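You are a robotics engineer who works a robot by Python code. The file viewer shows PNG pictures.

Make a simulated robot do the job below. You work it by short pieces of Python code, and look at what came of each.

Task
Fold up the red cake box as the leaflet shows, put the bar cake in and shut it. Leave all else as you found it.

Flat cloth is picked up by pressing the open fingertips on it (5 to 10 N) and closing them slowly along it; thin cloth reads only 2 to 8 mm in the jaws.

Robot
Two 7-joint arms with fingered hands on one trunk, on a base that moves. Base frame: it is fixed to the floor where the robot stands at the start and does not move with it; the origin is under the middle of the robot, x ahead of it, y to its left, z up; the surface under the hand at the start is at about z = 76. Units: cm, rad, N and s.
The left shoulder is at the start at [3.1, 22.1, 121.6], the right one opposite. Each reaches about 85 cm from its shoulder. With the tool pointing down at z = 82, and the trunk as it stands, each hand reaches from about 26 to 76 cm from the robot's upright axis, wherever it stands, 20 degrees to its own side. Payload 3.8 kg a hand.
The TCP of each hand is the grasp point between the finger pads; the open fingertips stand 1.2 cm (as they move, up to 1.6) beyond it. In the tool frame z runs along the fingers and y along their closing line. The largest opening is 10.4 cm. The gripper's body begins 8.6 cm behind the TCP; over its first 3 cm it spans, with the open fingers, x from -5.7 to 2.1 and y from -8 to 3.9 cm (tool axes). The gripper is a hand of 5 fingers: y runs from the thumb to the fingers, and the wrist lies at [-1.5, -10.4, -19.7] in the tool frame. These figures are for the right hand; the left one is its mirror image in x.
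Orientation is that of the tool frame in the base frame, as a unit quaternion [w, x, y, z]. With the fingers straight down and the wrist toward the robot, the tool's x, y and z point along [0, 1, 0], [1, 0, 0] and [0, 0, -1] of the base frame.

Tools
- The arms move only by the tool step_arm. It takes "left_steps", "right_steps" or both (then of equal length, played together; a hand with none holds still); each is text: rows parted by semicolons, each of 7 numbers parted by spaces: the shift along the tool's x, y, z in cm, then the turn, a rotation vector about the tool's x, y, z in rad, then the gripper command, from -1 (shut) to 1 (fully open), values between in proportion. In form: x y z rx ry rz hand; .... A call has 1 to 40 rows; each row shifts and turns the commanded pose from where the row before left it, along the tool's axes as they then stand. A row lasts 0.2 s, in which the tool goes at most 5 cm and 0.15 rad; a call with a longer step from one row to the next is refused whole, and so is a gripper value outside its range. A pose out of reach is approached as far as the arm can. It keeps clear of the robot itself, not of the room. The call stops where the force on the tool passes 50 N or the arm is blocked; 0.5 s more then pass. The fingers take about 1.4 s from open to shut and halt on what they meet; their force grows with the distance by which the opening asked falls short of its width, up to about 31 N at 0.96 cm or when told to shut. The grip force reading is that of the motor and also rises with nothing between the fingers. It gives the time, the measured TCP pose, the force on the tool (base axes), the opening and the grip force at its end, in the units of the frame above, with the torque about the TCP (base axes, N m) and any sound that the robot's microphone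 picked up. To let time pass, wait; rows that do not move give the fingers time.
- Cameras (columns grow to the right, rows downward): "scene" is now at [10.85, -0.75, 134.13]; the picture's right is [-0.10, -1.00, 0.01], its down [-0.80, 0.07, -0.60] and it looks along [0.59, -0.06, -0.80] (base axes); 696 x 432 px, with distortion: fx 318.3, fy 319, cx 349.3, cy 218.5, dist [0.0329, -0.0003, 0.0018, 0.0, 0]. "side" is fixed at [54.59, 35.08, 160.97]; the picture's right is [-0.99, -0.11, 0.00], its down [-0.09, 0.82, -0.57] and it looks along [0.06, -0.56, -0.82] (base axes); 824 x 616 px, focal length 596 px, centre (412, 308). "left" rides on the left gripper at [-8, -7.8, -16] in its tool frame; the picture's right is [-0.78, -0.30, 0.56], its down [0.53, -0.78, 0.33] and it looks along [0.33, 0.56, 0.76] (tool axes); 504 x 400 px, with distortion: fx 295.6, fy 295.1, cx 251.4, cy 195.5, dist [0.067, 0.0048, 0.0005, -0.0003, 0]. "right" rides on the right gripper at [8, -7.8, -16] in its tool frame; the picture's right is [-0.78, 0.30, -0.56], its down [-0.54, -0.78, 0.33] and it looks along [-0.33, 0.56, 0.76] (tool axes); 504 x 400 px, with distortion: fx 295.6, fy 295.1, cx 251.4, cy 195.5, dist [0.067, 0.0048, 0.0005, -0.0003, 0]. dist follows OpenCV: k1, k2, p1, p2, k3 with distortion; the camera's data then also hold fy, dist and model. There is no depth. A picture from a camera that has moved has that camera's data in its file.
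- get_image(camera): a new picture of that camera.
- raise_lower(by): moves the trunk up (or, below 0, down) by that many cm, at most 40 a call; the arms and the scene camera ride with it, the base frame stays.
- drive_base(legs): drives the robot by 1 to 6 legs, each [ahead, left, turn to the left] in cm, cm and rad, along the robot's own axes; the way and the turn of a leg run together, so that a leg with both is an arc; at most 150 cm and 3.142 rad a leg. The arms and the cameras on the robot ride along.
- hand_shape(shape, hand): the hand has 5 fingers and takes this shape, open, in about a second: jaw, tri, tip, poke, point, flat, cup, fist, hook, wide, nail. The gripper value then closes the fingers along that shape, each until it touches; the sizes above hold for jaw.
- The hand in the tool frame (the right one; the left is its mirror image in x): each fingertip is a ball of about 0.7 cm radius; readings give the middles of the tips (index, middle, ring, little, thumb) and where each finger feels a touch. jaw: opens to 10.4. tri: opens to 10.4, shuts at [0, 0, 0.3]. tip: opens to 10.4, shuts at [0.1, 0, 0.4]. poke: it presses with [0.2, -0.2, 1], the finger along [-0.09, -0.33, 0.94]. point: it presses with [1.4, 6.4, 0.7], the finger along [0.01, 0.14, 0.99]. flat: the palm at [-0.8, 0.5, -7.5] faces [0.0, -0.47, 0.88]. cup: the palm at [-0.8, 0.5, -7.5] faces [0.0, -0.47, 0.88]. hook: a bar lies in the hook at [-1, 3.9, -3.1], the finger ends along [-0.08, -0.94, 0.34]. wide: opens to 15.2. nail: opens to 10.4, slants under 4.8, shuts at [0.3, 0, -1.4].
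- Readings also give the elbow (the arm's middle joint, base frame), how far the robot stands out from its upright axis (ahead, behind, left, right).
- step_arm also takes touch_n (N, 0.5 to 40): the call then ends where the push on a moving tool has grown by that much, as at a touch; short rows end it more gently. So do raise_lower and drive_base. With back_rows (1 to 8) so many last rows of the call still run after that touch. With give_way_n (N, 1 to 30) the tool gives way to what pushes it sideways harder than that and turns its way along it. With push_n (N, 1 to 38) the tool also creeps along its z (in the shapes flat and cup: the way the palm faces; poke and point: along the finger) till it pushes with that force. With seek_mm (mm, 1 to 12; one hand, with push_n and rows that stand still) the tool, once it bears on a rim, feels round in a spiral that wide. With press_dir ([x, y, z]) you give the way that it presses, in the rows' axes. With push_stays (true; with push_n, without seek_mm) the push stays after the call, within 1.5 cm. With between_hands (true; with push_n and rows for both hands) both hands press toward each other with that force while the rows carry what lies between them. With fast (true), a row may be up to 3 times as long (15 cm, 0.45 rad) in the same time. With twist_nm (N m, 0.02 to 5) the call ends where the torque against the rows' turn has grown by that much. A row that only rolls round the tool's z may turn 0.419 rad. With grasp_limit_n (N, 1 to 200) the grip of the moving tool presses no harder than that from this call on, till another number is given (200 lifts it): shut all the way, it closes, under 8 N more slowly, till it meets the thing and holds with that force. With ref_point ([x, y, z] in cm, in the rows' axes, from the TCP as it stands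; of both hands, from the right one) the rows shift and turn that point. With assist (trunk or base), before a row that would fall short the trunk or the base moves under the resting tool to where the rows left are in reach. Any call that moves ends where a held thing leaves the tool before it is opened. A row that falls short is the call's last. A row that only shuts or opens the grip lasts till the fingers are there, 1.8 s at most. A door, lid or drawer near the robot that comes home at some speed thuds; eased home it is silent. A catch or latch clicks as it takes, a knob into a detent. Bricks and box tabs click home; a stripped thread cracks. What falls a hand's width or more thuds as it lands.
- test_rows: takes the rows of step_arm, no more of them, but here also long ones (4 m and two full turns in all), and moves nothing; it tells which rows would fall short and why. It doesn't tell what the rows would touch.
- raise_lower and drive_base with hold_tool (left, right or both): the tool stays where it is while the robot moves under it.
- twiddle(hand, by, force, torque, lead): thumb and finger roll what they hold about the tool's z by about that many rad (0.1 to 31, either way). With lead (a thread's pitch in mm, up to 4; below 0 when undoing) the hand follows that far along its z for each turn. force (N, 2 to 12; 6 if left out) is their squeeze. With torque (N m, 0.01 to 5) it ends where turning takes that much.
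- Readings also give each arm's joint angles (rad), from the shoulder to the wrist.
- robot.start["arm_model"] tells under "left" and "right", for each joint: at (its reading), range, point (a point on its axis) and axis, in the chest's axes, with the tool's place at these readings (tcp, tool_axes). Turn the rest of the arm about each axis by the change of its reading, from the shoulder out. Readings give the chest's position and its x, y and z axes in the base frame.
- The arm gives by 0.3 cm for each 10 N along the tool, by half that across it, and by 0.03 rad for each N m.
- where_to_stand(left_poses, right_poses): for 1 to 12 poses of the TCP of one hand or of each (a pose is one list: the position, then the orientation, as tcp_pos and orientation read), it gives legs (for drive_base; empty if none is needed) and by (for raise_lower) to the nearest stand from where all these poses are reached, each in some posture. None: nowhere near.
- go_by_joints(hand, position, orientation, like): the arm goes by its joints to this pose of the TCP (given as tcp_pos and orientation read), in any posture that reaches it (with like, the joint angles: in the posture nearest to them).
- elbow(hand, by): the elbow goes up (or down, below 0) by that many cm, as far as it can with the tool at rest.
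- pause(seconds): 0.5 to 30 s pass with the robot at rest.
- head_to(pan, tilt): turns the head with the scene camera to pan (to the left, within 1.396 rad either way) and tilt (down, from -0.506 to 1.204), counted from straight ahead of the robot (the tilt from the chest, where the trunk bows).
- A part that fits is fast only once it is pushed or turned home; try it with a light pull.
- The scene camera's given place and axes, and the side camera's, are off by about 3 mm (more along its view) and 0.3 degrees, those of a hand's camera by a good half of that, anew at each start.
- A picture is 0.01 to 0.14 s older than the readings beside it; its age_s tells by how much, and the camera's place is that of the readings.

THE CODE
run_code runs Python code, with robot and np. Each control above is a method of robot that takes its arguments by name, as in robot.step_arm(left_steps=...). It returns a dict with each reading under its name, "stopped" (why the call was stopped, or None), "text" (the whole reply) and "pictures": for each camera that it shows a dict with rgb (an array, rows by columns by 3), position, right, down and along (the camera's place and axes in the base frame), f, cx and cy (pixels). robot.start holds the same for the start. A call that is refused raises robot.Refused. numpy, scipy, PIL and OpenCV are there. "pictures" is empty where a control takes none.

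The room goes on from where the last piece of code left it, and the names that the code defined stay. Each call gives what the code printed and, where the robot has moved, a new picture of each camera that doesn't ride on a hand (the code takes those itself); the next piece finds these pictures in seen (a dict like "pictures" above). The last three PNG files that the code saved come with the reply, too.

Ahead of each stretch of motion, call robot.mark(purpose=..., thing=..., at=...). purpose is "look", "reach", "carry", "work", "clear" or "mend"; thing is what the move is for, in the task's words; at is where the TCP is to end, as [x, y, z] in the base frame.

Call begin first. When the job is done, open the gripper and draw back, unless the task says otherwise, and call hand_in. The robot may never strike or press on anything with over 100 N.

Request:
begin()

```text
The code runs in /workdir/runs/start0.
time_s: 0.0
left_tcp_pos: [46.85, 22.66, 88.12]
left_orientation: [0.0, 0.707, 0.707, 0.0]
left_ft_force: [0.6, -0.2, 0.0]
left_torque: [-0.01, 0.03, -0.03]
left_finger_gap: 10.38
left_gripper_force: 0.2
left_shape: jaw
left_fingertips: [[-0.59, 5.84, 0.33], [1.11, 5.95, 0.35], [2.78, 6.01, 0.01], [4.26, 5.79, -1.92], [-0.01, -5.95, 0.18]]
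left_joint angles: [0.141, 0.469, -0.164, 2.105, 0.291, -1.433, 0.367]
left_elbow: [8.09, 34.82, 95.48]
right_tcp_pos: [54.86, -23.33, 87.83]
right_orientation: [-0.001, 0.707, 0.707, 0.0]
right_ft_force: [0.3, 0.3, 0.2]
right_torque: [0.0, -0.01, 0.02]
right_finger_gap: 10.36
right_gripper_force: 0.1
right_shape: jaw
right_fingertips: [[0.57, 5.81, 0.37], [-1.07, 5.89, 0.37], [-2.82, 5.92, -0.04], [-4.32, 5.7, -1.88], [0.03, -5.92, 0.19]]
right_joint angles: [0.487, 0.63, -0.442, 1.78, 0.452, -1.288, 0.499]
right_elbow: [15.08, -38.07, 100.41]
trunk travel left (down, up): [-29.0, 16.6]
robot x, y, heading: [-0.08, -0.22, -0.001]
stands out: [62.5, 31.6, 42.0, 46.1]
chest position: [-0.89, 0.03, 121.88]
chest axes: [[0.9972, 0.0, -0.0745], [0.0, 1.0, 0.0], [0.0745, 0.0, 0.9972]]
head pan, tilt: [-0.098, 0.859]
at 0 s; pictures: scene, side
```

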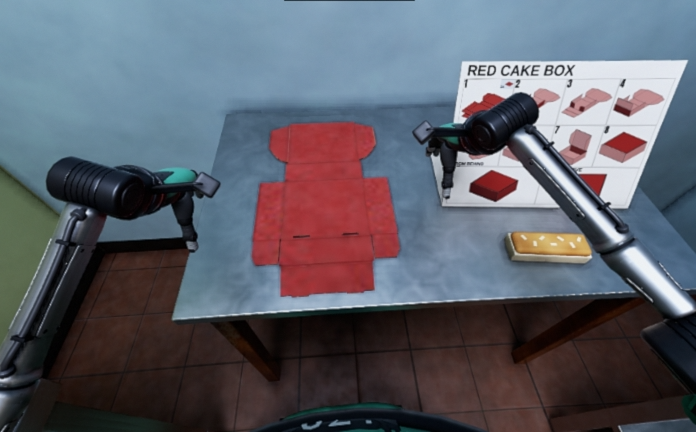

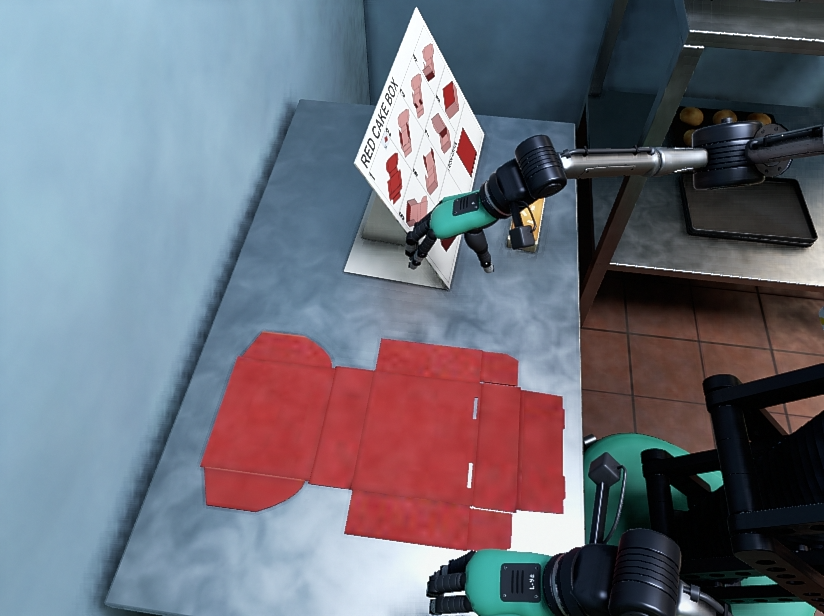

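```python
from PIL import Image
import cv2, os
print(os.getcwd())
print(robot.start.keys())
P={}
for c in ['scene','side','left','right']:
    r=robot.get_image(camera=c)
    print(c, r.keys() if hasattr(r,'keys') else r)
    P[c]=r['pictures'][c]
    print({k:v for k,v in P[c].items() if k!='rgb'})
def save(p,name,s=1,box=None):
    im=Image.fromarray(p['rgb'] if isinstance(p,dict) else p)
    if box: im=im.crop(box)
    if s!=1: im=im.resize((int(im.width*s),int(im.height*s)),Image.LANCZOS)
    im.save(name)
save(P['left'],'l.png',2);save(P['right'],'r.png',2);save(P['scene'],'s.png',4,(430,50,696,280))
print(robot.start['arm_model'])
```

```text
/workdir/runs/start0
dict_keys(['stopped', 'text', 'time_s', 'left_tcp_pos', 'left_orientation', 'left_ft_force', 'left_torque', 'left_finger_gap', 'left_gripper_force', 'left_shape', 'left_fingertips', 'left_joint angles', 'left_elbow', 'right_tcp_pos', 'right_orientation', 'right_ft_force', 'right_torque', 'right_finger_gap', 'right_gripper_force', 'right_shape', 'right_fingertips', 'right_joint angles', 'right_elbow', 'trunk travel left (down, up)', 'robot x, y, heading', 'stands out', 'chest position', 'chest axes', 'head pan, tilt', 'pictures', 'arm_model'])
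scene dict_keys(['stopped', 'text', 'taken', 'pictures'])
{'position': array([ 10.85,  -0.75, 134.13]), 'right': array([-0.0964, -0.9953,  0.0072]), 'down': array([-0.8001,  0.0732, -0.5953]), 'along': array([ 0.592 , -0.0632, -0.8034]), 'f': 318.3, 'cx': 349.3, 'cy': 218.5, 'fy': 319.0, 'dist': array([ 0.0329, -0.0003,  0.0018,  0.    ,  0.    ]), 'model': 'radial', 'age_s': 0.109}
side dict_keys(['stopped', 'text', 'taken', 'pictures'])
{'position': array([ 54.59,  35.08, 160.97]), 'right': array([-0.9934, -0.1145,  0.    ]), 'down': array([-0.0943,  0.8182, -0.5672]), 'along': array([ 0.0649, -0.5635, -0.8236]), 'f': 595.8, 'cx': 412.0, 'cy': 308.0, 'age_s': 0.096}
left dict_keys(['stopped', 'text', 'taken', 'pictures'])
{'position': array([ 39.05,  14.69, 104.19]), 'right': array([-0.2964, -0.7759, -0.557 ]), 'down': array([-0.7772,  0.5348, -0.3316]), 'along': array([ 0.5551,  0.3346, -0.7615]), 'f': 295.6, 'cx': 251.4, 'cy': 195.5, 'fy': 295.1, 'dist': array([ 0.067 ,  0.0048,  0.0005, -0.0003,  0.    ]), 'model': 'radial', 'age_s': 0.102}
right dict_keys(['stopped', 'text', 'taken', 'pictures'])
{'position': array([ 47.07, -15.1 , 103.72]), 'right': array([ 0.2983, -0.7754,  0.5567]), 'down': array([-0.7758, -0.5367, -0.3318]), 'along': array([ 0.556 , -0.3329, -0.7616]), 'f': 295.6, 'cx': 251.4, 'cy': 195.5, 'fy': 295.1, 'dist': array([ 0.067 ,  0.0048,  0.0005, -0.0003,  0.    ]), 'model': 'radial', 'age_s': 0.078}
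{'left': {'at': [0.1412, 0.47019, -0.16371, 2.10504, 0.29182, -1.43239, 0.36739], 'range': [[-1.15192, 2.96706], [-0.40143, 2.56563], [-2.56563, 2.56563], [0.03491, 2.51327], [-2.86234, 2.86234], [-2.00713, 2.00713], [-3.00197, 3.00197]], 'point': [[3.98, 15.21, 0.02], [3.98, 22.11, 0.02], [5.08, 26.08, -7.71], [10.56, 34.91, -25.55], [20.62, 32.11, -22.39], [38.14, 24.18, -11.1], [41.77, 24.18, -15.23]], 'axis': [[0.0, -1.0, 0.0], [0.99, 0.0, 0.1409], [-0.1256, -0.4531, 0.8826], [-0.0983, -0.8796, -0.4655], [-0.7857, 0.3557, -0.5061], [-0.2699, -0.9333, -0.237], [-0.6597, 0.0, 0.7515]], 'slides': [False, False, False, False, False, False, False], 'tcp': [50.02, 22.68, -29.99], 'tool_axes': [[0.0, 1.0, 0.0], [0.9972, 0.0, 0.0746], [0.0746, 0.0, -0.9972]]}, 'right': {'at': [0.4866, 0.62971, -0.44087, 1.78076, 0.45221, -1.28753, 0.49934], 'range': [[-1.15192, 2.96706], [-0.40143, 2.56563], [-2.56563, 2.56563], [0.03491, 2.51327], [-2.86234, 2.86234], [-2.00713, 2.00713], [-3.00197, 3.00197]], 'point': [[3.98, -15.21, 0.02], [3.98, -22.11, 0.02], [7.29, -27.27, -6.23], [17.73, -38.29, -20.24], [27.97, -34.95, -18.56], [46.21, -24.69, -10.85], [49.84, -24.69, -14.99]], 'axis': [[0.0, -1.0, 0.0], [-0.8838, 0.0, -0.4678], [0.3781, -0.5889, -0.7143], [0.128, -0.7309, 0.6704], [0.8179, 0.4601, 0.3455], [0.3602, -0.8777, 0.3161], [0.6593, -0.0002, -0.7518]], 'slides': [False, False, False, False, False, False, False], 'tcp': [58.09, -23.2, -29.75], 'tool_axes': [[-0.0003, 1.0, -0.0005], [0.9973, 0.0003, 0.0741], [0.0741, -0.0004, -0.9973]]}}
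at 0 s; pictures: l.png, r.png, s.png
```

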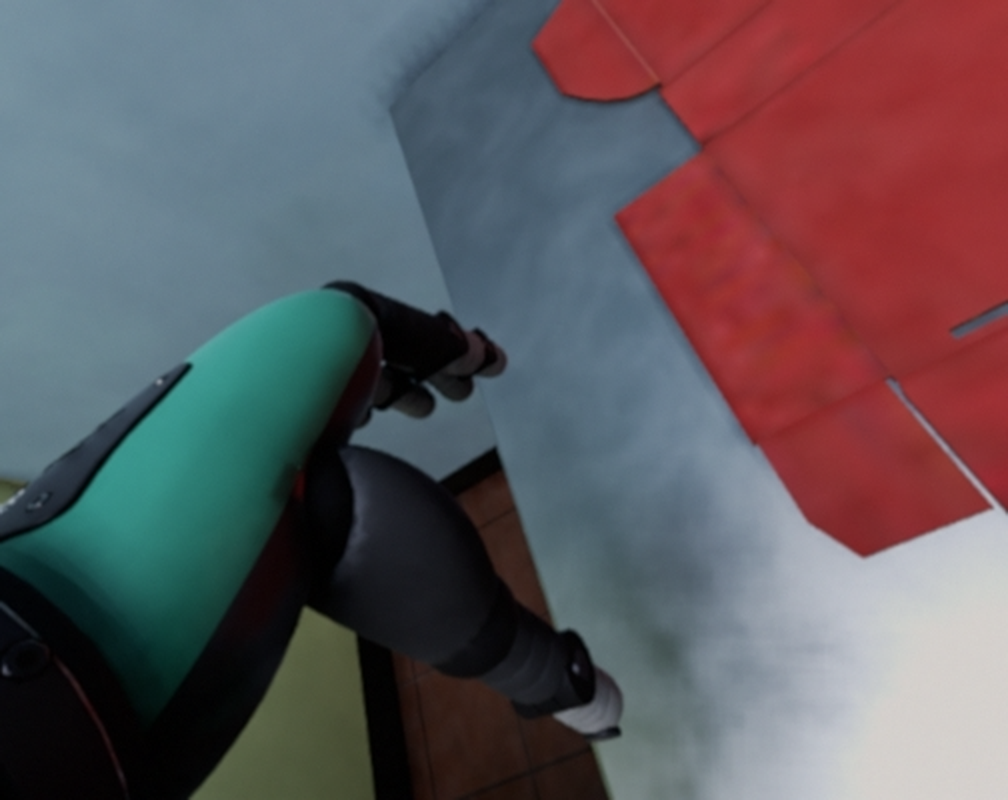

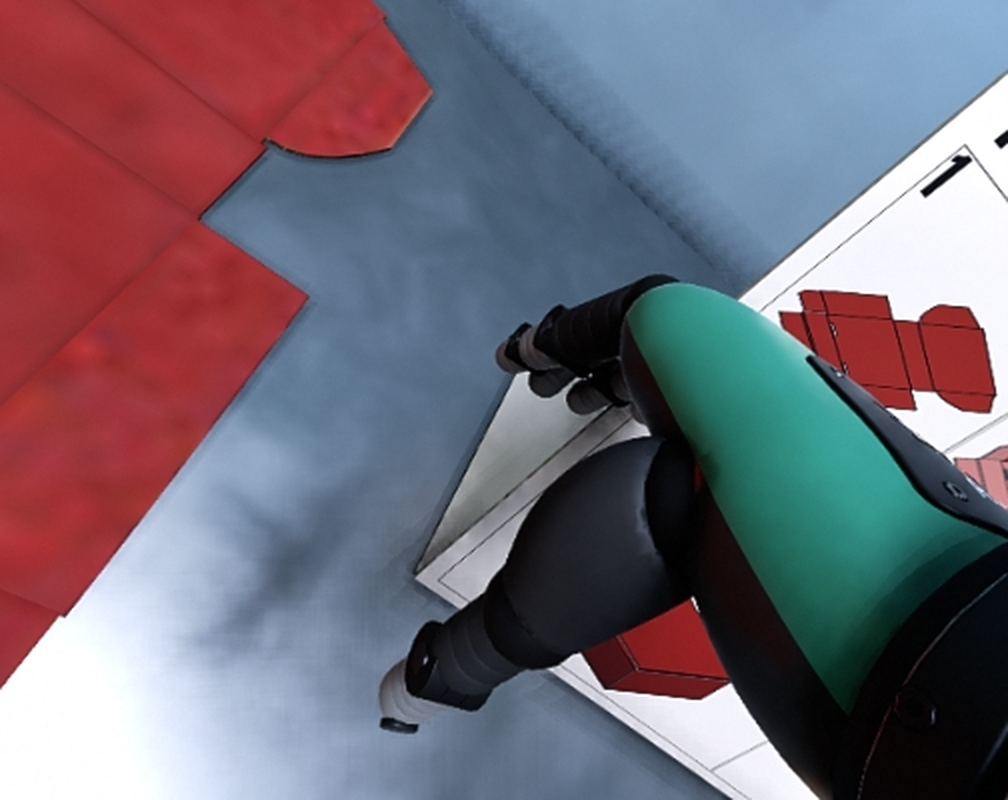

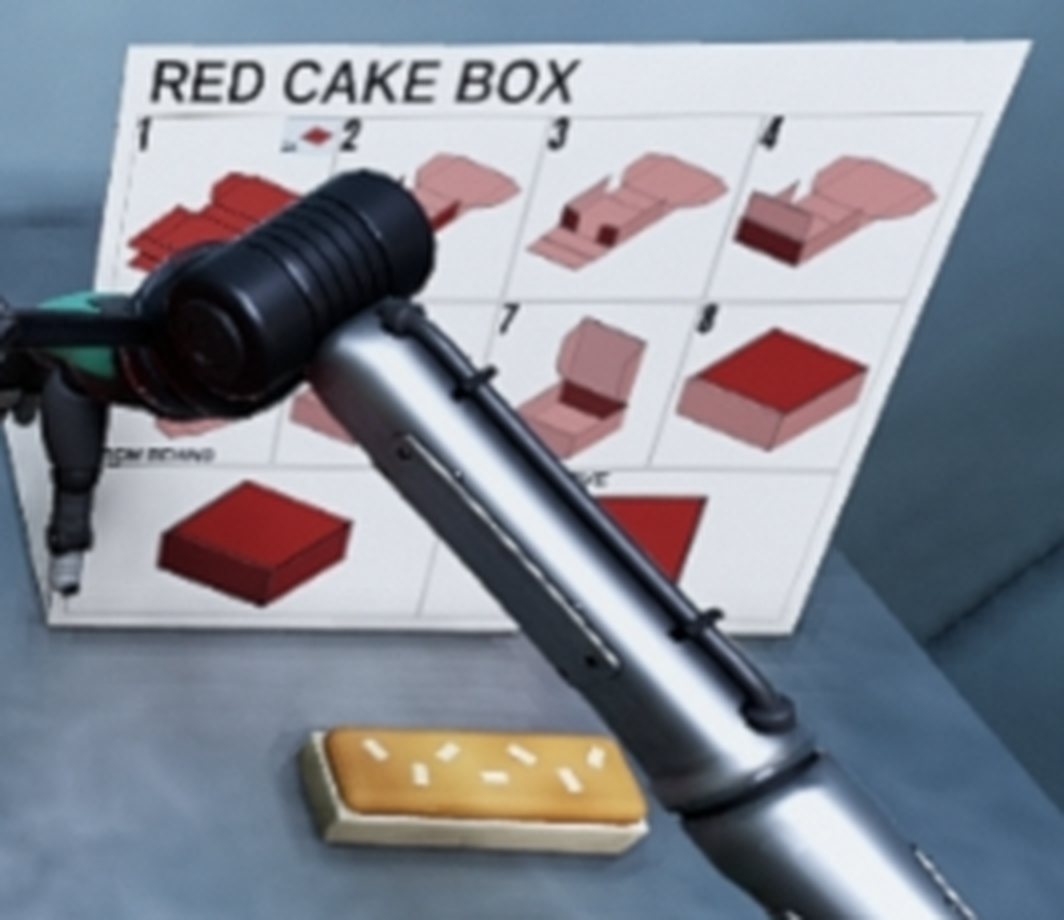

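```python
def ray(p,u,v):
    if 'dist' in p:
        K=np.array([[p['f'],0,p['cx']],[0,p.get('fy',p['f']),p['cy']],[0,0,1]])
        x,y=cv2.undistortPoints(np.array([[[u,v]]],float),K,np.array(p['dist']))[0,0]
    else:
        x,y=(u-p['cx'])/p['f'],(v-p['cy'])/p['f']
    d=p['right']*x+p['down']*y+p['along']
    return d/np.linalg.norm(d)
def onz(p,u,v,z):
    d=ray(p,u,v); t=(z-p['position'][2])/d[2]
    return p['position']+t*d
def proj(p,X):
    X=np.asarray(X,float); d=X-p['position']
    zc=d@p['along']; x=d@p['right']/zc; y=d@p['down']/zc
    if 'dist' in p:
        k1,k2,p1,p2,k3=p['dist']; r2=x*x+y*y
        f=1+k1*r2+k2*r2*r2+k3*r2**3
        x,y=x*f+2*p1*x*y+p2*(r2+2*x*x), y*f+p1*(r2+2*y*y)+2*p2*x*y
    return np.stack([p['cx']+p['f']*x,p['cy']+p.get('fy',p['f'])*y],-1)
def tri(obs):
    A=np.zeros((3,3));b=np.zeros(3)
    for p,u,v in obs:
        d=ray(p,u,v);M=np.eye(3)-np.outer(d,d);A+=M;b+=M@p['position']
    X=np.linalg.solve(A,b)
    return X,[float(np.linalg.norm(proj(p,X)-[u,v])) for p,u,v in obs]
def ortho(p,z,x0=25,x1=90,y0=-25,y1=25,s=16,grid=True):
    xs=x1-np.arange(int((x1-x0)*s))/s; ys=y1-np.arange(int((y1-y0)*s))/s
    X=np.stack([np.repeat(xs[:,None],len(ys),1),np.repeat(ys[None],len(xs),0),np.full((len(xs),len(ys)),z)],-1)
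    uv=proj(p,X).astype(np.float32)
    im=cv2.remap(p['rgb'],uv[...,0],uv[...,1],cv2.INTER_CUBIC)
    if grid:
        for x in range(int(np.ceil(x0/5))*5,int(x1)+1,5):
            r=int((x1-x)*s); cv2.line(im,(0,r),(12,r),(255,255,0),1); cv2.putText(im,str(x),(14,r+4),0,0.45,(255,255,0),1)
            for y in range(int(np.ceil(y0/5))*5,int(y1)+1,5):
                cv2.circle(im,(int((y1-y)*s),r),1,(255,255,0),-1)
        for y in range(int(np.ceil(y0/5))*5,int(y1)+1,5):
            c=int((y1-y)*s); cv2.putText(im,str(y),(c-8,14),0,0.45,(255,255,0),1)
    return im
# leaflet from side
src=np.float32([[415.5,7],[484,133],[449,289],[352.5,163]])
W,H=1400,1000
M=cv2.getPerspectiveTransform(np.float32([src[3],src[0],src[1],src[2]]),np.float32([[0,0],[W,0],[W,H],[0,H]]))
Image.fromarray(cv2.warpPerspective(P['side']['rgb'],M,(W,H),flags=cv2.INTER_CUBIC)).save('leaf.png')
Image.fromarray(np.hstack([ortho(P['side'],76.2),ortho(P['scene'],76.2)])).save('o.png')
save(P['side'],'sd.png',3,(180,310,600,570))
```

```text
at 0 s; pictures: leaf.png, o.png, sd.png
```

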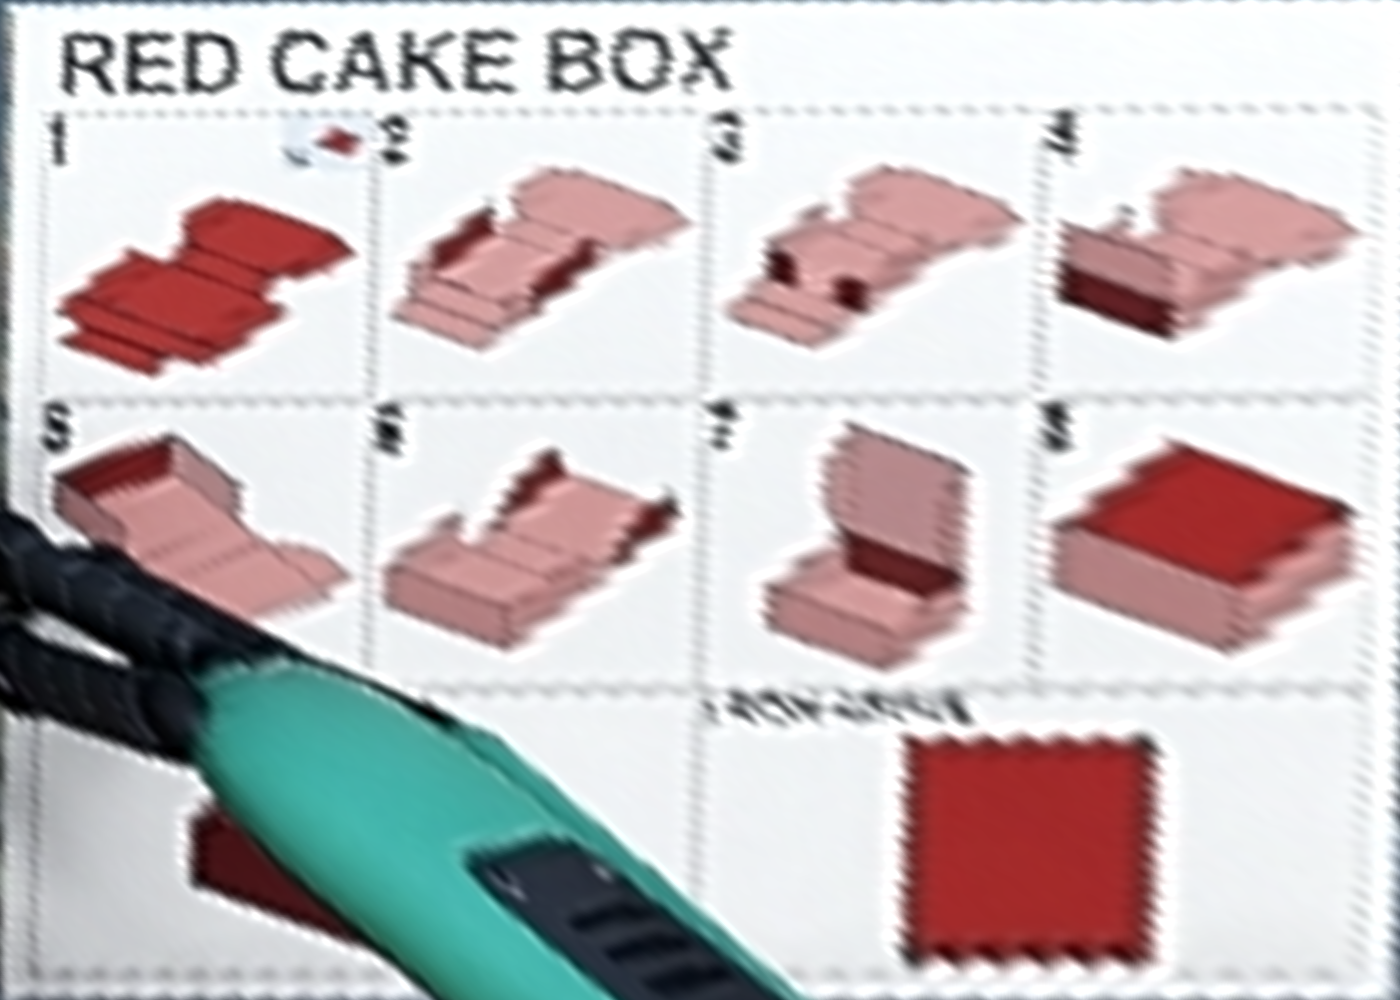

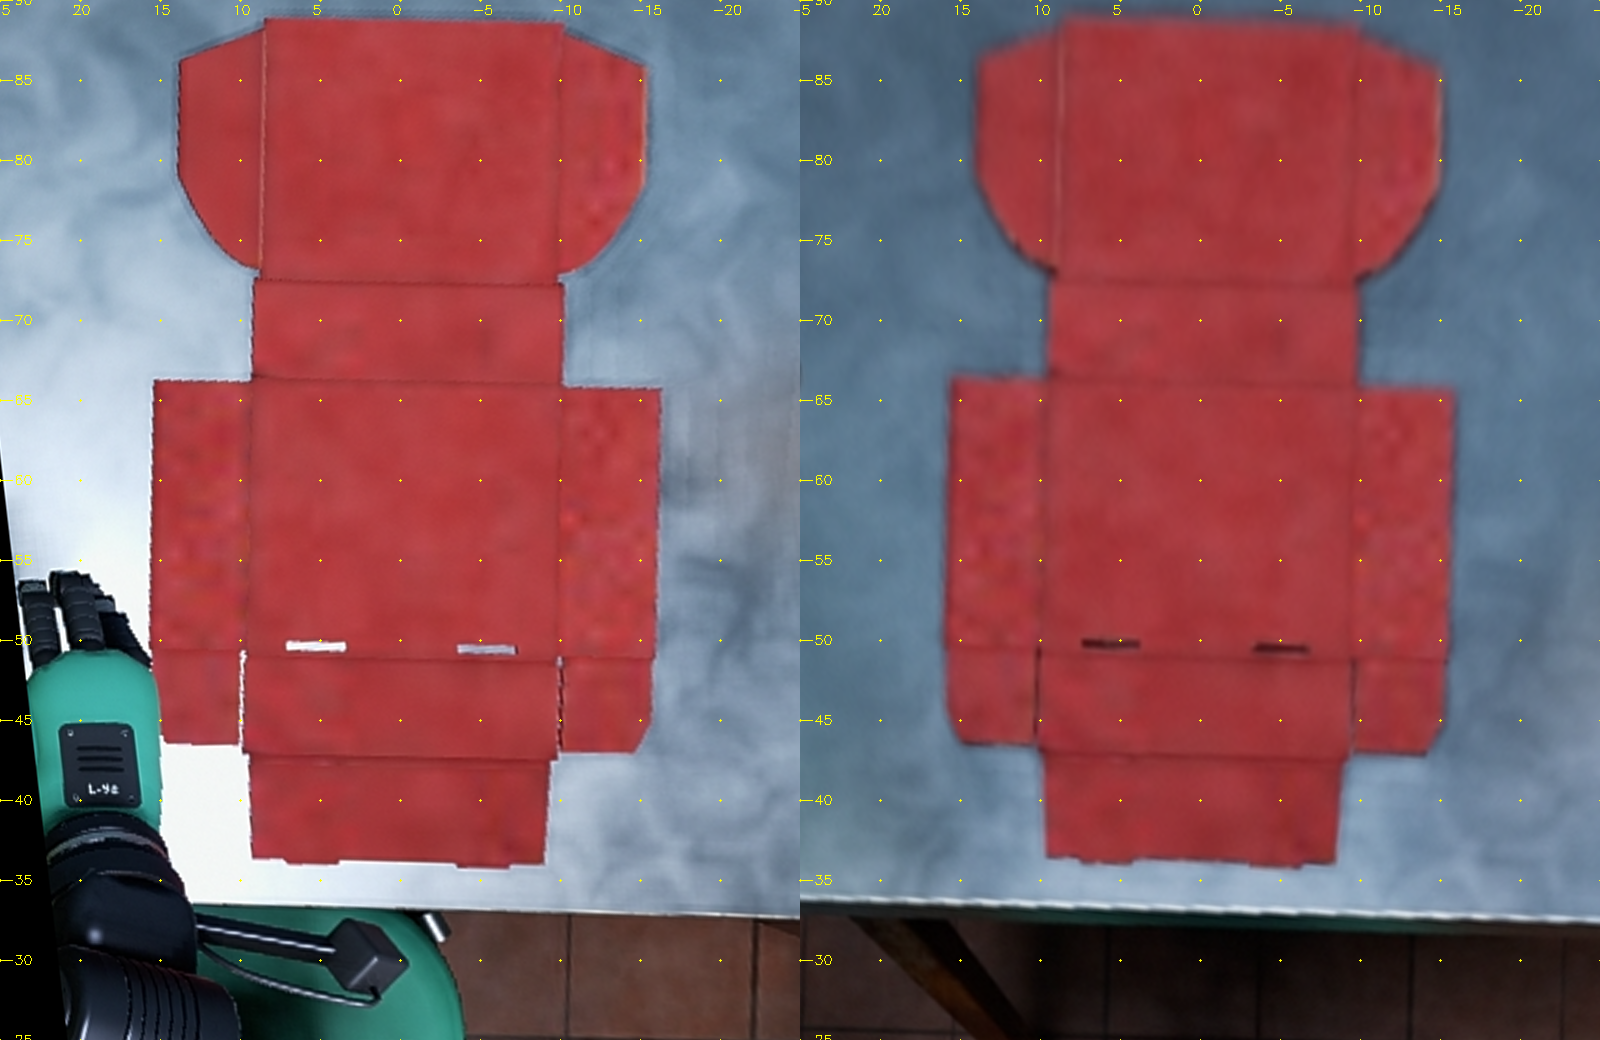

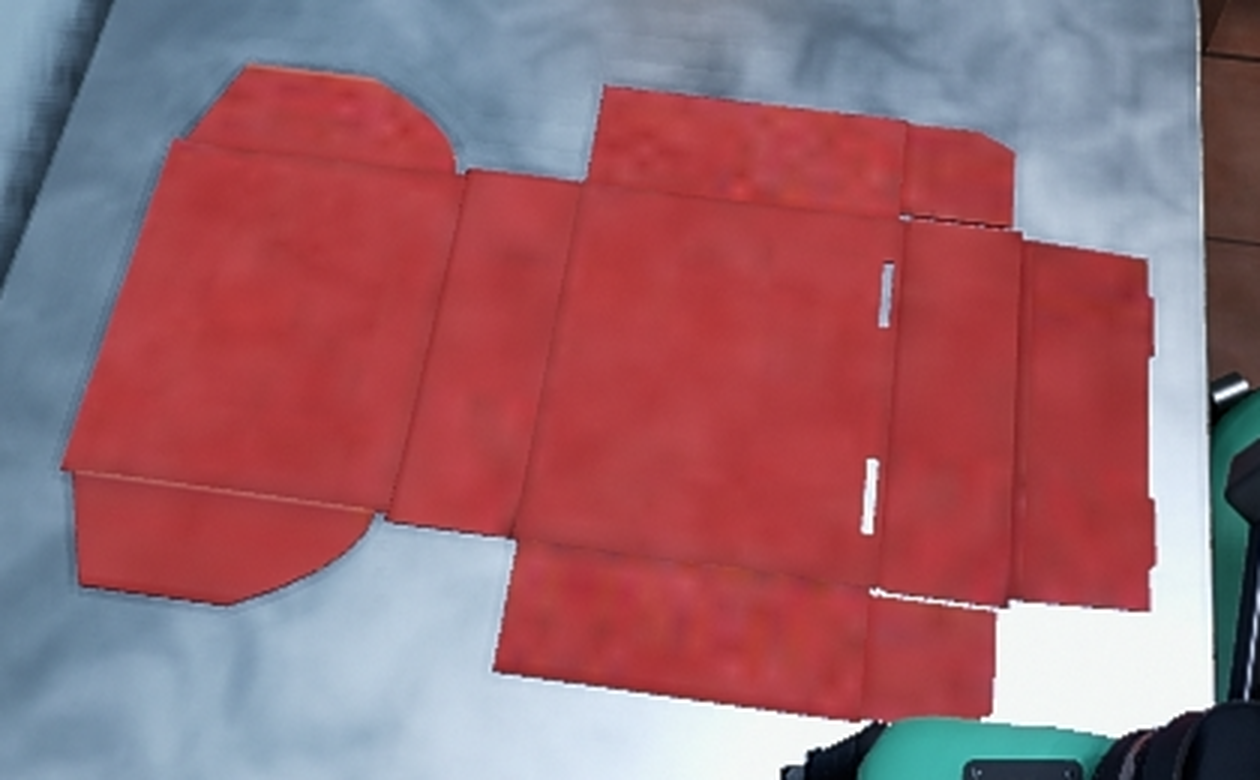

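```python
def zoom(p,box,s,name,step=10):
    rgb=p['rgb'] if isinstance(p,dict) else p
    x0,y0,x1,y1=box
    im=cv2.resize(np.ascontiguousarray(rgb[y0:y1,x0:x1]),None,fx=s,fy=s,interpolation=cv2.INTER_CUBIC)
    for u in range((x0//step+1)*step,x1,step):
        c=int((u-x0+0.5)*s); cv2.line(im,(c,0),(c,6),(255,255,0),1)
        if (u//step)%2==0: cv2.putText(im,str(u),(c-12,18),0,0.4,(255,255,0),1)
    for v in range((y0//step+1)*step,y1,step):
        r=int((v-y0+0.5)*s); cv2.line(im,(0,r),(6,r),(255,255,0),1)
        if (v//step)%2==0: cv2.putText(im,str(v),(8,r+4),0,0.4,(255,255,0),1)
    if name: Image.fromarray(im).save(name)
    return im
def redmask(p):
    a=cv2.GaussianBlur(p['rgb'].astype(np.float32),(0,0),0.5)
    return (a[...,0]-(a[...,1]+a[...,2])/2)
for c in P:
    m=redmask(P[c]); s=4
    mm=cv2.resize(m,None,fx=s,fy=s,interpolation=cv2.INTER_CUBIC)
    thr=np.percentile(mm[mm>60],50)*0.42
    cs,_=cv2.findContours((mm>thr).astype(np.uint8),cv2.RETR_EXTERNAL,cv2.CHAIN_APPROX_NONE)
    cc=max(cs,key=cv2.contourArea)
    ap=cv2.approxPolyDP(cc,5,True)[:,0]
    print(c)
    for q in ap:
        u,v=(q+0.5)/s-0.5
        print('  ',round(u,1),round(v,1),onz(P[c],u,v,76.2)[:2].round(2))
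Image.fromarray(np.hstack([ortho(P['left'],76.2,40,90,0,25,24),ortho(P['right'],76.2,40,90,-25,0,24)])).save('o.png')
zoom(P['right'],(60,0,240,160),7,'a.png')
zoom(P['left'],(250,0,504,290),4,'b.png')
```

```text
scene
   370.9 126.9 [ 85.54 -14.64]
   351.4 121.9 [88.31 -9.28]
   291.1 124.1 [88.75  8.14]
   271.1 131.4 [85.95 13.71]
   269.4 147.9 [79.04 13.85]
   277.1 157.9 [74.94 11.65]
   286.1 162.4 [73.04  9.27]
   285.1 179.6 [66.92  9.4 ]
   282.9 181.9 [66.21  9.93]
   261.9 182.9 [66.33 15.03]
   259.9 184.4 [65.87 15.48]
   253.1 232.9 [51.59 15.95]
   251.9 256.4 [45.7  15.71]
   256.1 264.4 [43.74 14.7 ]
   277.4 262.9 [43.67 10.43]
   280.9 267.9 [42.46  9.68]
   281.1 294.9 [36.67  9.44]
   297.9 295.9 [36.16  6.26]
   313.6 292.9 [36.47  3.25]
   359.9 291.6 [35.89 -5.65]
   372.4 288.9 [36.23 -8.14]
   371.6 261.9 [42.09 -8.81]
   373.9 257.4 [43.09 -9.42]
   393.9 256.1 [ 43.01 -13.61]
   396.6 254.1 [ 43.43 -14.27]
   398.9 247.6 [ 44.94 -15.04]
   396.6 229.4 [ 49.62 -15.44]
   386.6 179.1 [ 64.84 -15.76]
   384.6 177.1 [ 65.56 -15.37]
   363.6 177.9 [ 65.78 -10.09]
   361.4 173.9 [67.21 -9.7 ]
   359.4 159.4 [72.49 -9.8 ]
   368.6 153.4 [ 74.56 -12.53]
   374.9 143.1 [ 78.48 -14.78]
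side
   200.6 463.6 [88.85  8.11]
   204.4 468.1 [88.09  8.7 ]
   205.9 500.9 [86.41 13.28]
   208.4 504.6 [85.9  13.75]
   256.1 510.6 [79.   13.79]
   287.9 497.9 [75.   11.54]
   294.9 493.1 [74.17 10.77]
   306.6 479.9 [72.91  8.7 ]
   311.1 483.4 [72.16  9.13]
   351.9 489.4 [66.2   9.31]
   345.1 527.1 [66.23 14.57]
   345.6 532.9 [66.03 15.32]
   463.9 549.9 [49.77 15.67]
   488.9 547.6 [46.43 14.99]
   505.9 548.6 [44.14 14.86]
   510.1 545.9 [43.58 14.44]
   510.9 514.4 [43.57 10.22]
   469.4 506.6 [49.38  9.82]
   472.6 505.4 [48.94  9.59]
   505.4 511.1 [44.34  9.87]
   513.9 511.1 [43.16  9.73]
   518.6 508.6 [42.51  9.31]
   561.9 512.6 [36.5   9.17]
   562.4 500.4 [36.38  7.44]
   564.6 496.6 [36.05  6.87]
   561.9 461.1 [36.29  1.67]
   563.6 410.1 [35.8  -6.57]
   560.6 396.6 [36.2  -8.83]
   521.9 390.1 [42.25 -9.27]
   517.4 386.9 [42.96 -9.77]
   517.4 361.1 [ 43.03 -14.45]
   506.6 354.1 [ 44.8  -15.57]
   382.4 338.6 [ 65.47 -16.19]
   374.1 370.1 [ 65.94 -10.14]
   339.1 366.1 [ 71.68 -10.22]
   333.1 367.9 [72.59 -9.79]
   328.9 356.4 [ 73.68 -11.81]
   323.9 350.1 [ 74.73 -12.89]
   304.6 336.4 [ 78.45 -15.14]
   263.1 331.4 [ 85.6  -15.31]
   242.6 355.1 [ 87.76 -10.43]
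   237.1 357.1 [88.55 -9.96]
left
   280.4 -0.4 [86.98 10.75]
   266.1 20.9 [85.51 14.09]
   279.6 44.6 [78.75 14.38]
   291.4 48.9 [76.26 13.44]
   305.1 49.6 [74.23 12.14]
   315.6 47.9 [73.13 11.04]
   328.9 42.4 [72.29  9.51]
   330.4 47.6 [71.35  9.76]
   350.4 72.1 [65.94  9.84]
   348.6 76.9 [65.52 10.28]
   309.4 105.4 [65.71 15.48]
   307.4 108.9 [65.45 15.89]
   370.1 212.1 [50.06 16.26]
   380.1 223.4 [48.69 16.07]
   403.4 259.6 [45.1  16.13]
   429.1 276.9 [43.18 15.27]
   432.6 277.4 [43.06 15.08]
   494.6 252.9 [42.99 10.77]
   442.9 190.1 [48.71 10.53]
   444.4 188.4 [48.78 10.37]
   449.1 191.4 [48.38 10.25]
   453.1 198.9 [47.69 10.4 ]
   503.4 253.9 [42.73 10.4 ]
   503.4 157.1 [48.84  6.01]
   479.4 168.4 [48.92  7.62]
   475.4 166.4 [49.21  7.71]
   477.1 163.1 [49.38  7.47]
   503.4 150.4 [49.31  5.69]
   503.4 -0.4 [61.49 -2.51]
right
   185.9 -0.4 [87.94 -7.71]
   -0.4 -0.4 [69.12  1.86]
   -0.4 342.9 [ 46.11 -14.36]
   27.1 309.4 [ 48.23 -14.43]
   33.9 305.1 [ 48.59 -14.61]
   152.9 148.9 [ 64.9  -14.88]
   150.6 145.4 [ 65.11 -14.51]
   100.4 111.1 [65.21 -9.15]
   100.1 106.4 [65.65 -8.87]
   131.9 74.6 [71.36 -8.97]
   132.4 69.1 [72.04 -8.65]
   158.1 77.6 [ 73.37 -11.04]
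   171.6 77.6 [ 74.7  -12.12]
   190.1 74.6 [ 77.09 -13.52]
   196.9 70.9 [ 78.4  -13.89]
   214.6 46.9 [ 84.45 -13.96]
   213.6 42.1 [ 85.09 -13.51]
   192.1 11.9 [86.87 -9.2 ]
   191.6 6.6 [87.66 -8.75]
at 0 s; pictures: o.png, a.png, b.png
```

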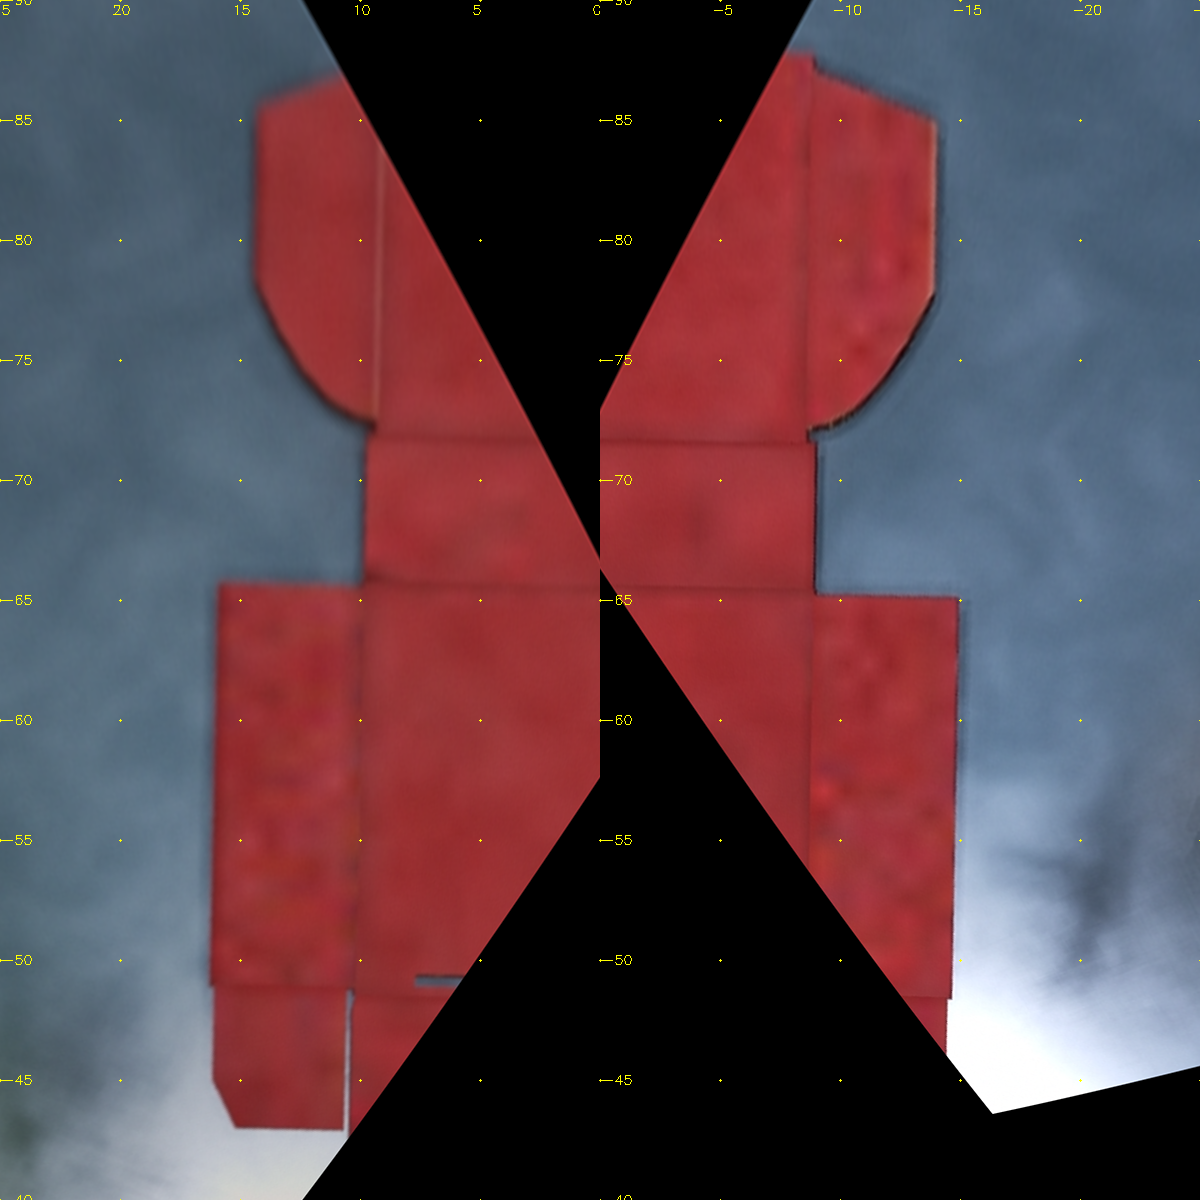

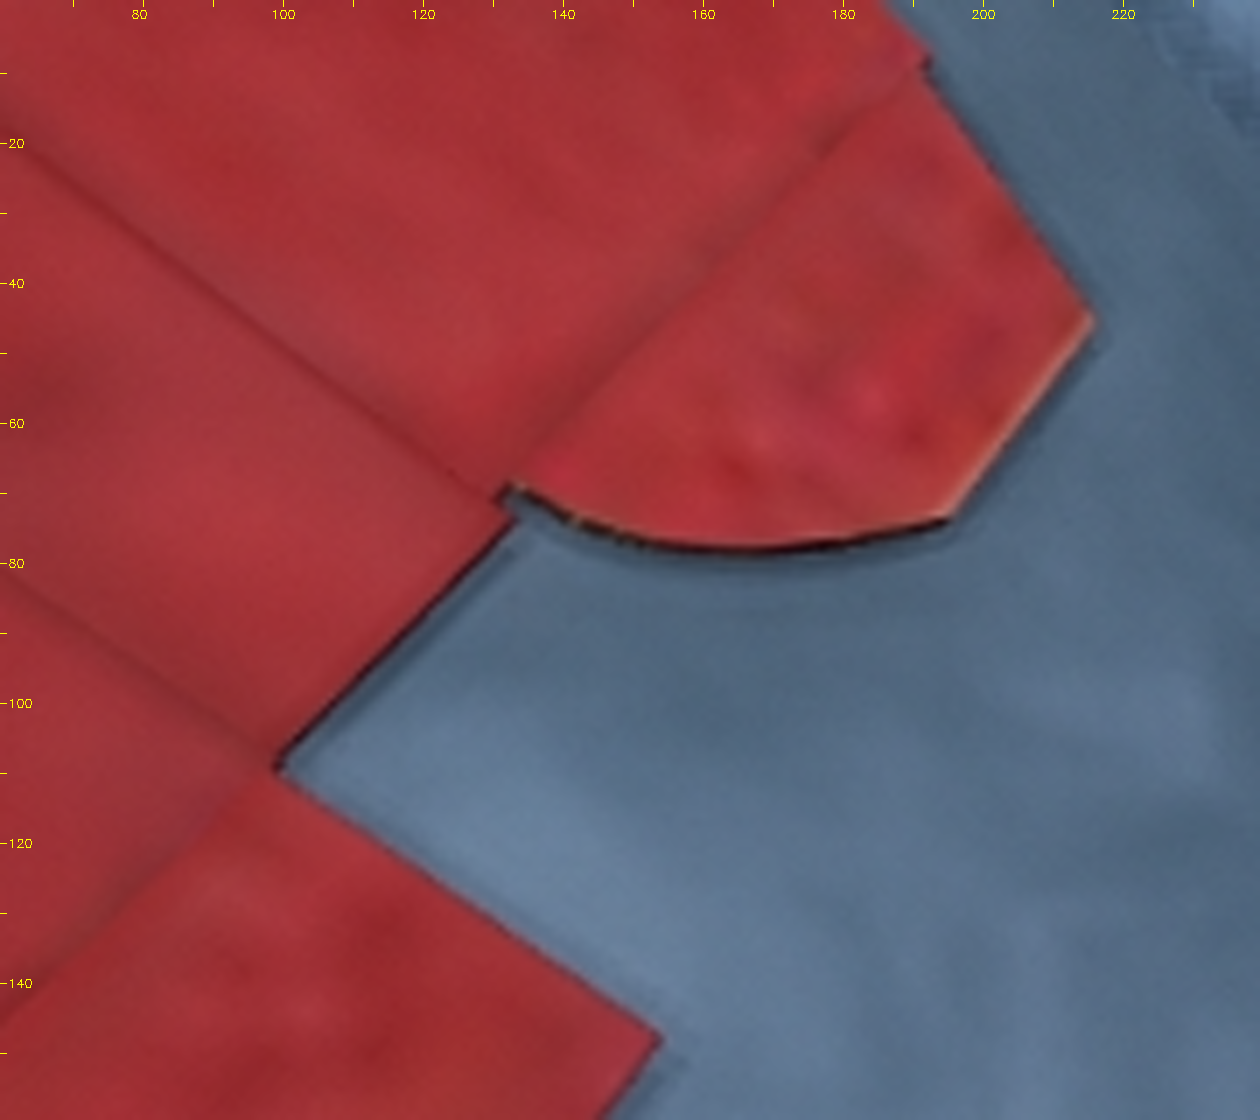

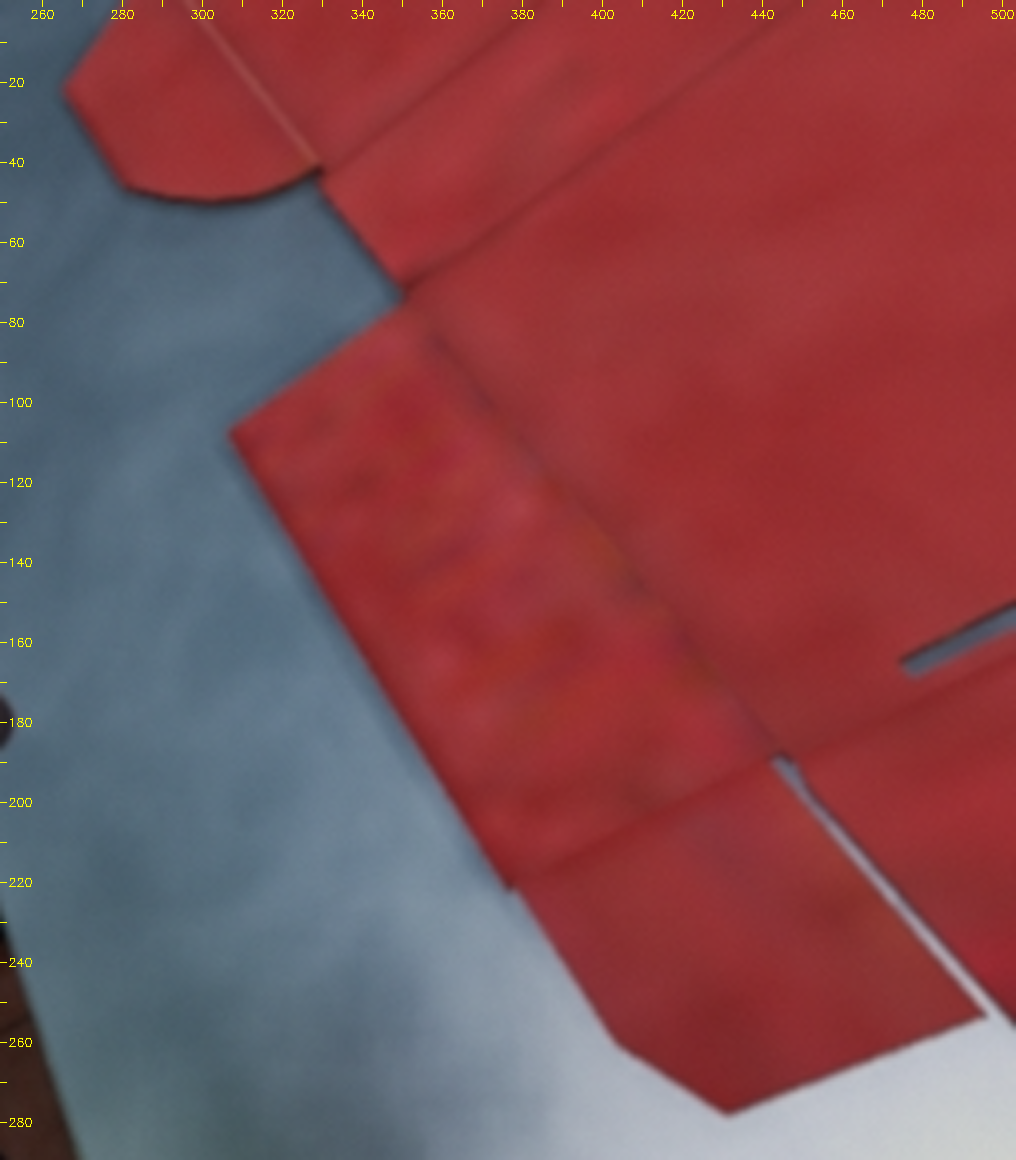

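```python
from scipy.spatial.transform import Rotation as Rot
def q2R(q): return Rot.from_quat([q[1],q[2],q[3],q[0]]).as_matrix()
def R2q(R):
    q=Rot.from_matrix(R).as_quat(); return [q[3],q[0],q[1],q[2]]
S=dict(robot.start)
def pose(h,st=None):
    st=st or S
    return np.array(st[h+'_tcp_pos'],float),q2R(st[h+'_orientation'])
def tips(h,st=None):
    st=st or S
    p,R=pose(h,st); return p+np.array(st[h+'_fingertips'])@R.T
def ztip(p,X,w=24,s=10,r=0.7):
    u,v=proj(p,X); x0,y0=int(u-w),int(v-w)
    pad=cv2.copyMakeBorder(p['rgb'],100,100,100,100,cv2.BORDER_CONSTANT)
    im=cv2.resize(np.ascontiguousarray(pad[y0+100:y0+100+2*w,x0+100:x0+100+2*w]),None,fx=s,fy=s,interpolation=cv2.INTER_CUBIC)
    im=(255*(im/255.)**0.6).astype(np.uint8)
    rr=r*p['f']/((X-p['position'])@p['along'])
    cv2.circle(im,(int((u-x0+.5)*s),int((v-y0+.5)*s)),int(rr*s),(255,255,0),1)
    return im
TR,TL=tips('right'),tips('left')
row1=np.hstack([ztip(P['right'],TR[4]),ztip(P['right'],TR[0]),ztip(P['left'],TL[4])])
row2=np.hstack([ztip(P['scene'],TR[4],12,20),ztip(P['scene'],TL[4],12,20),ztip(P['side'],TR[4],12,20)])
Image.fromarray(np.vstack([row1,row2])).save('a.png')
zoom(P['side'],(390,170,560,290),8,'b.png')
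zoom(P['scene'],(400,100,530,215),9,'c.png')
```

```text
at 0 s; pictures: a.png, b.png, c.png
```

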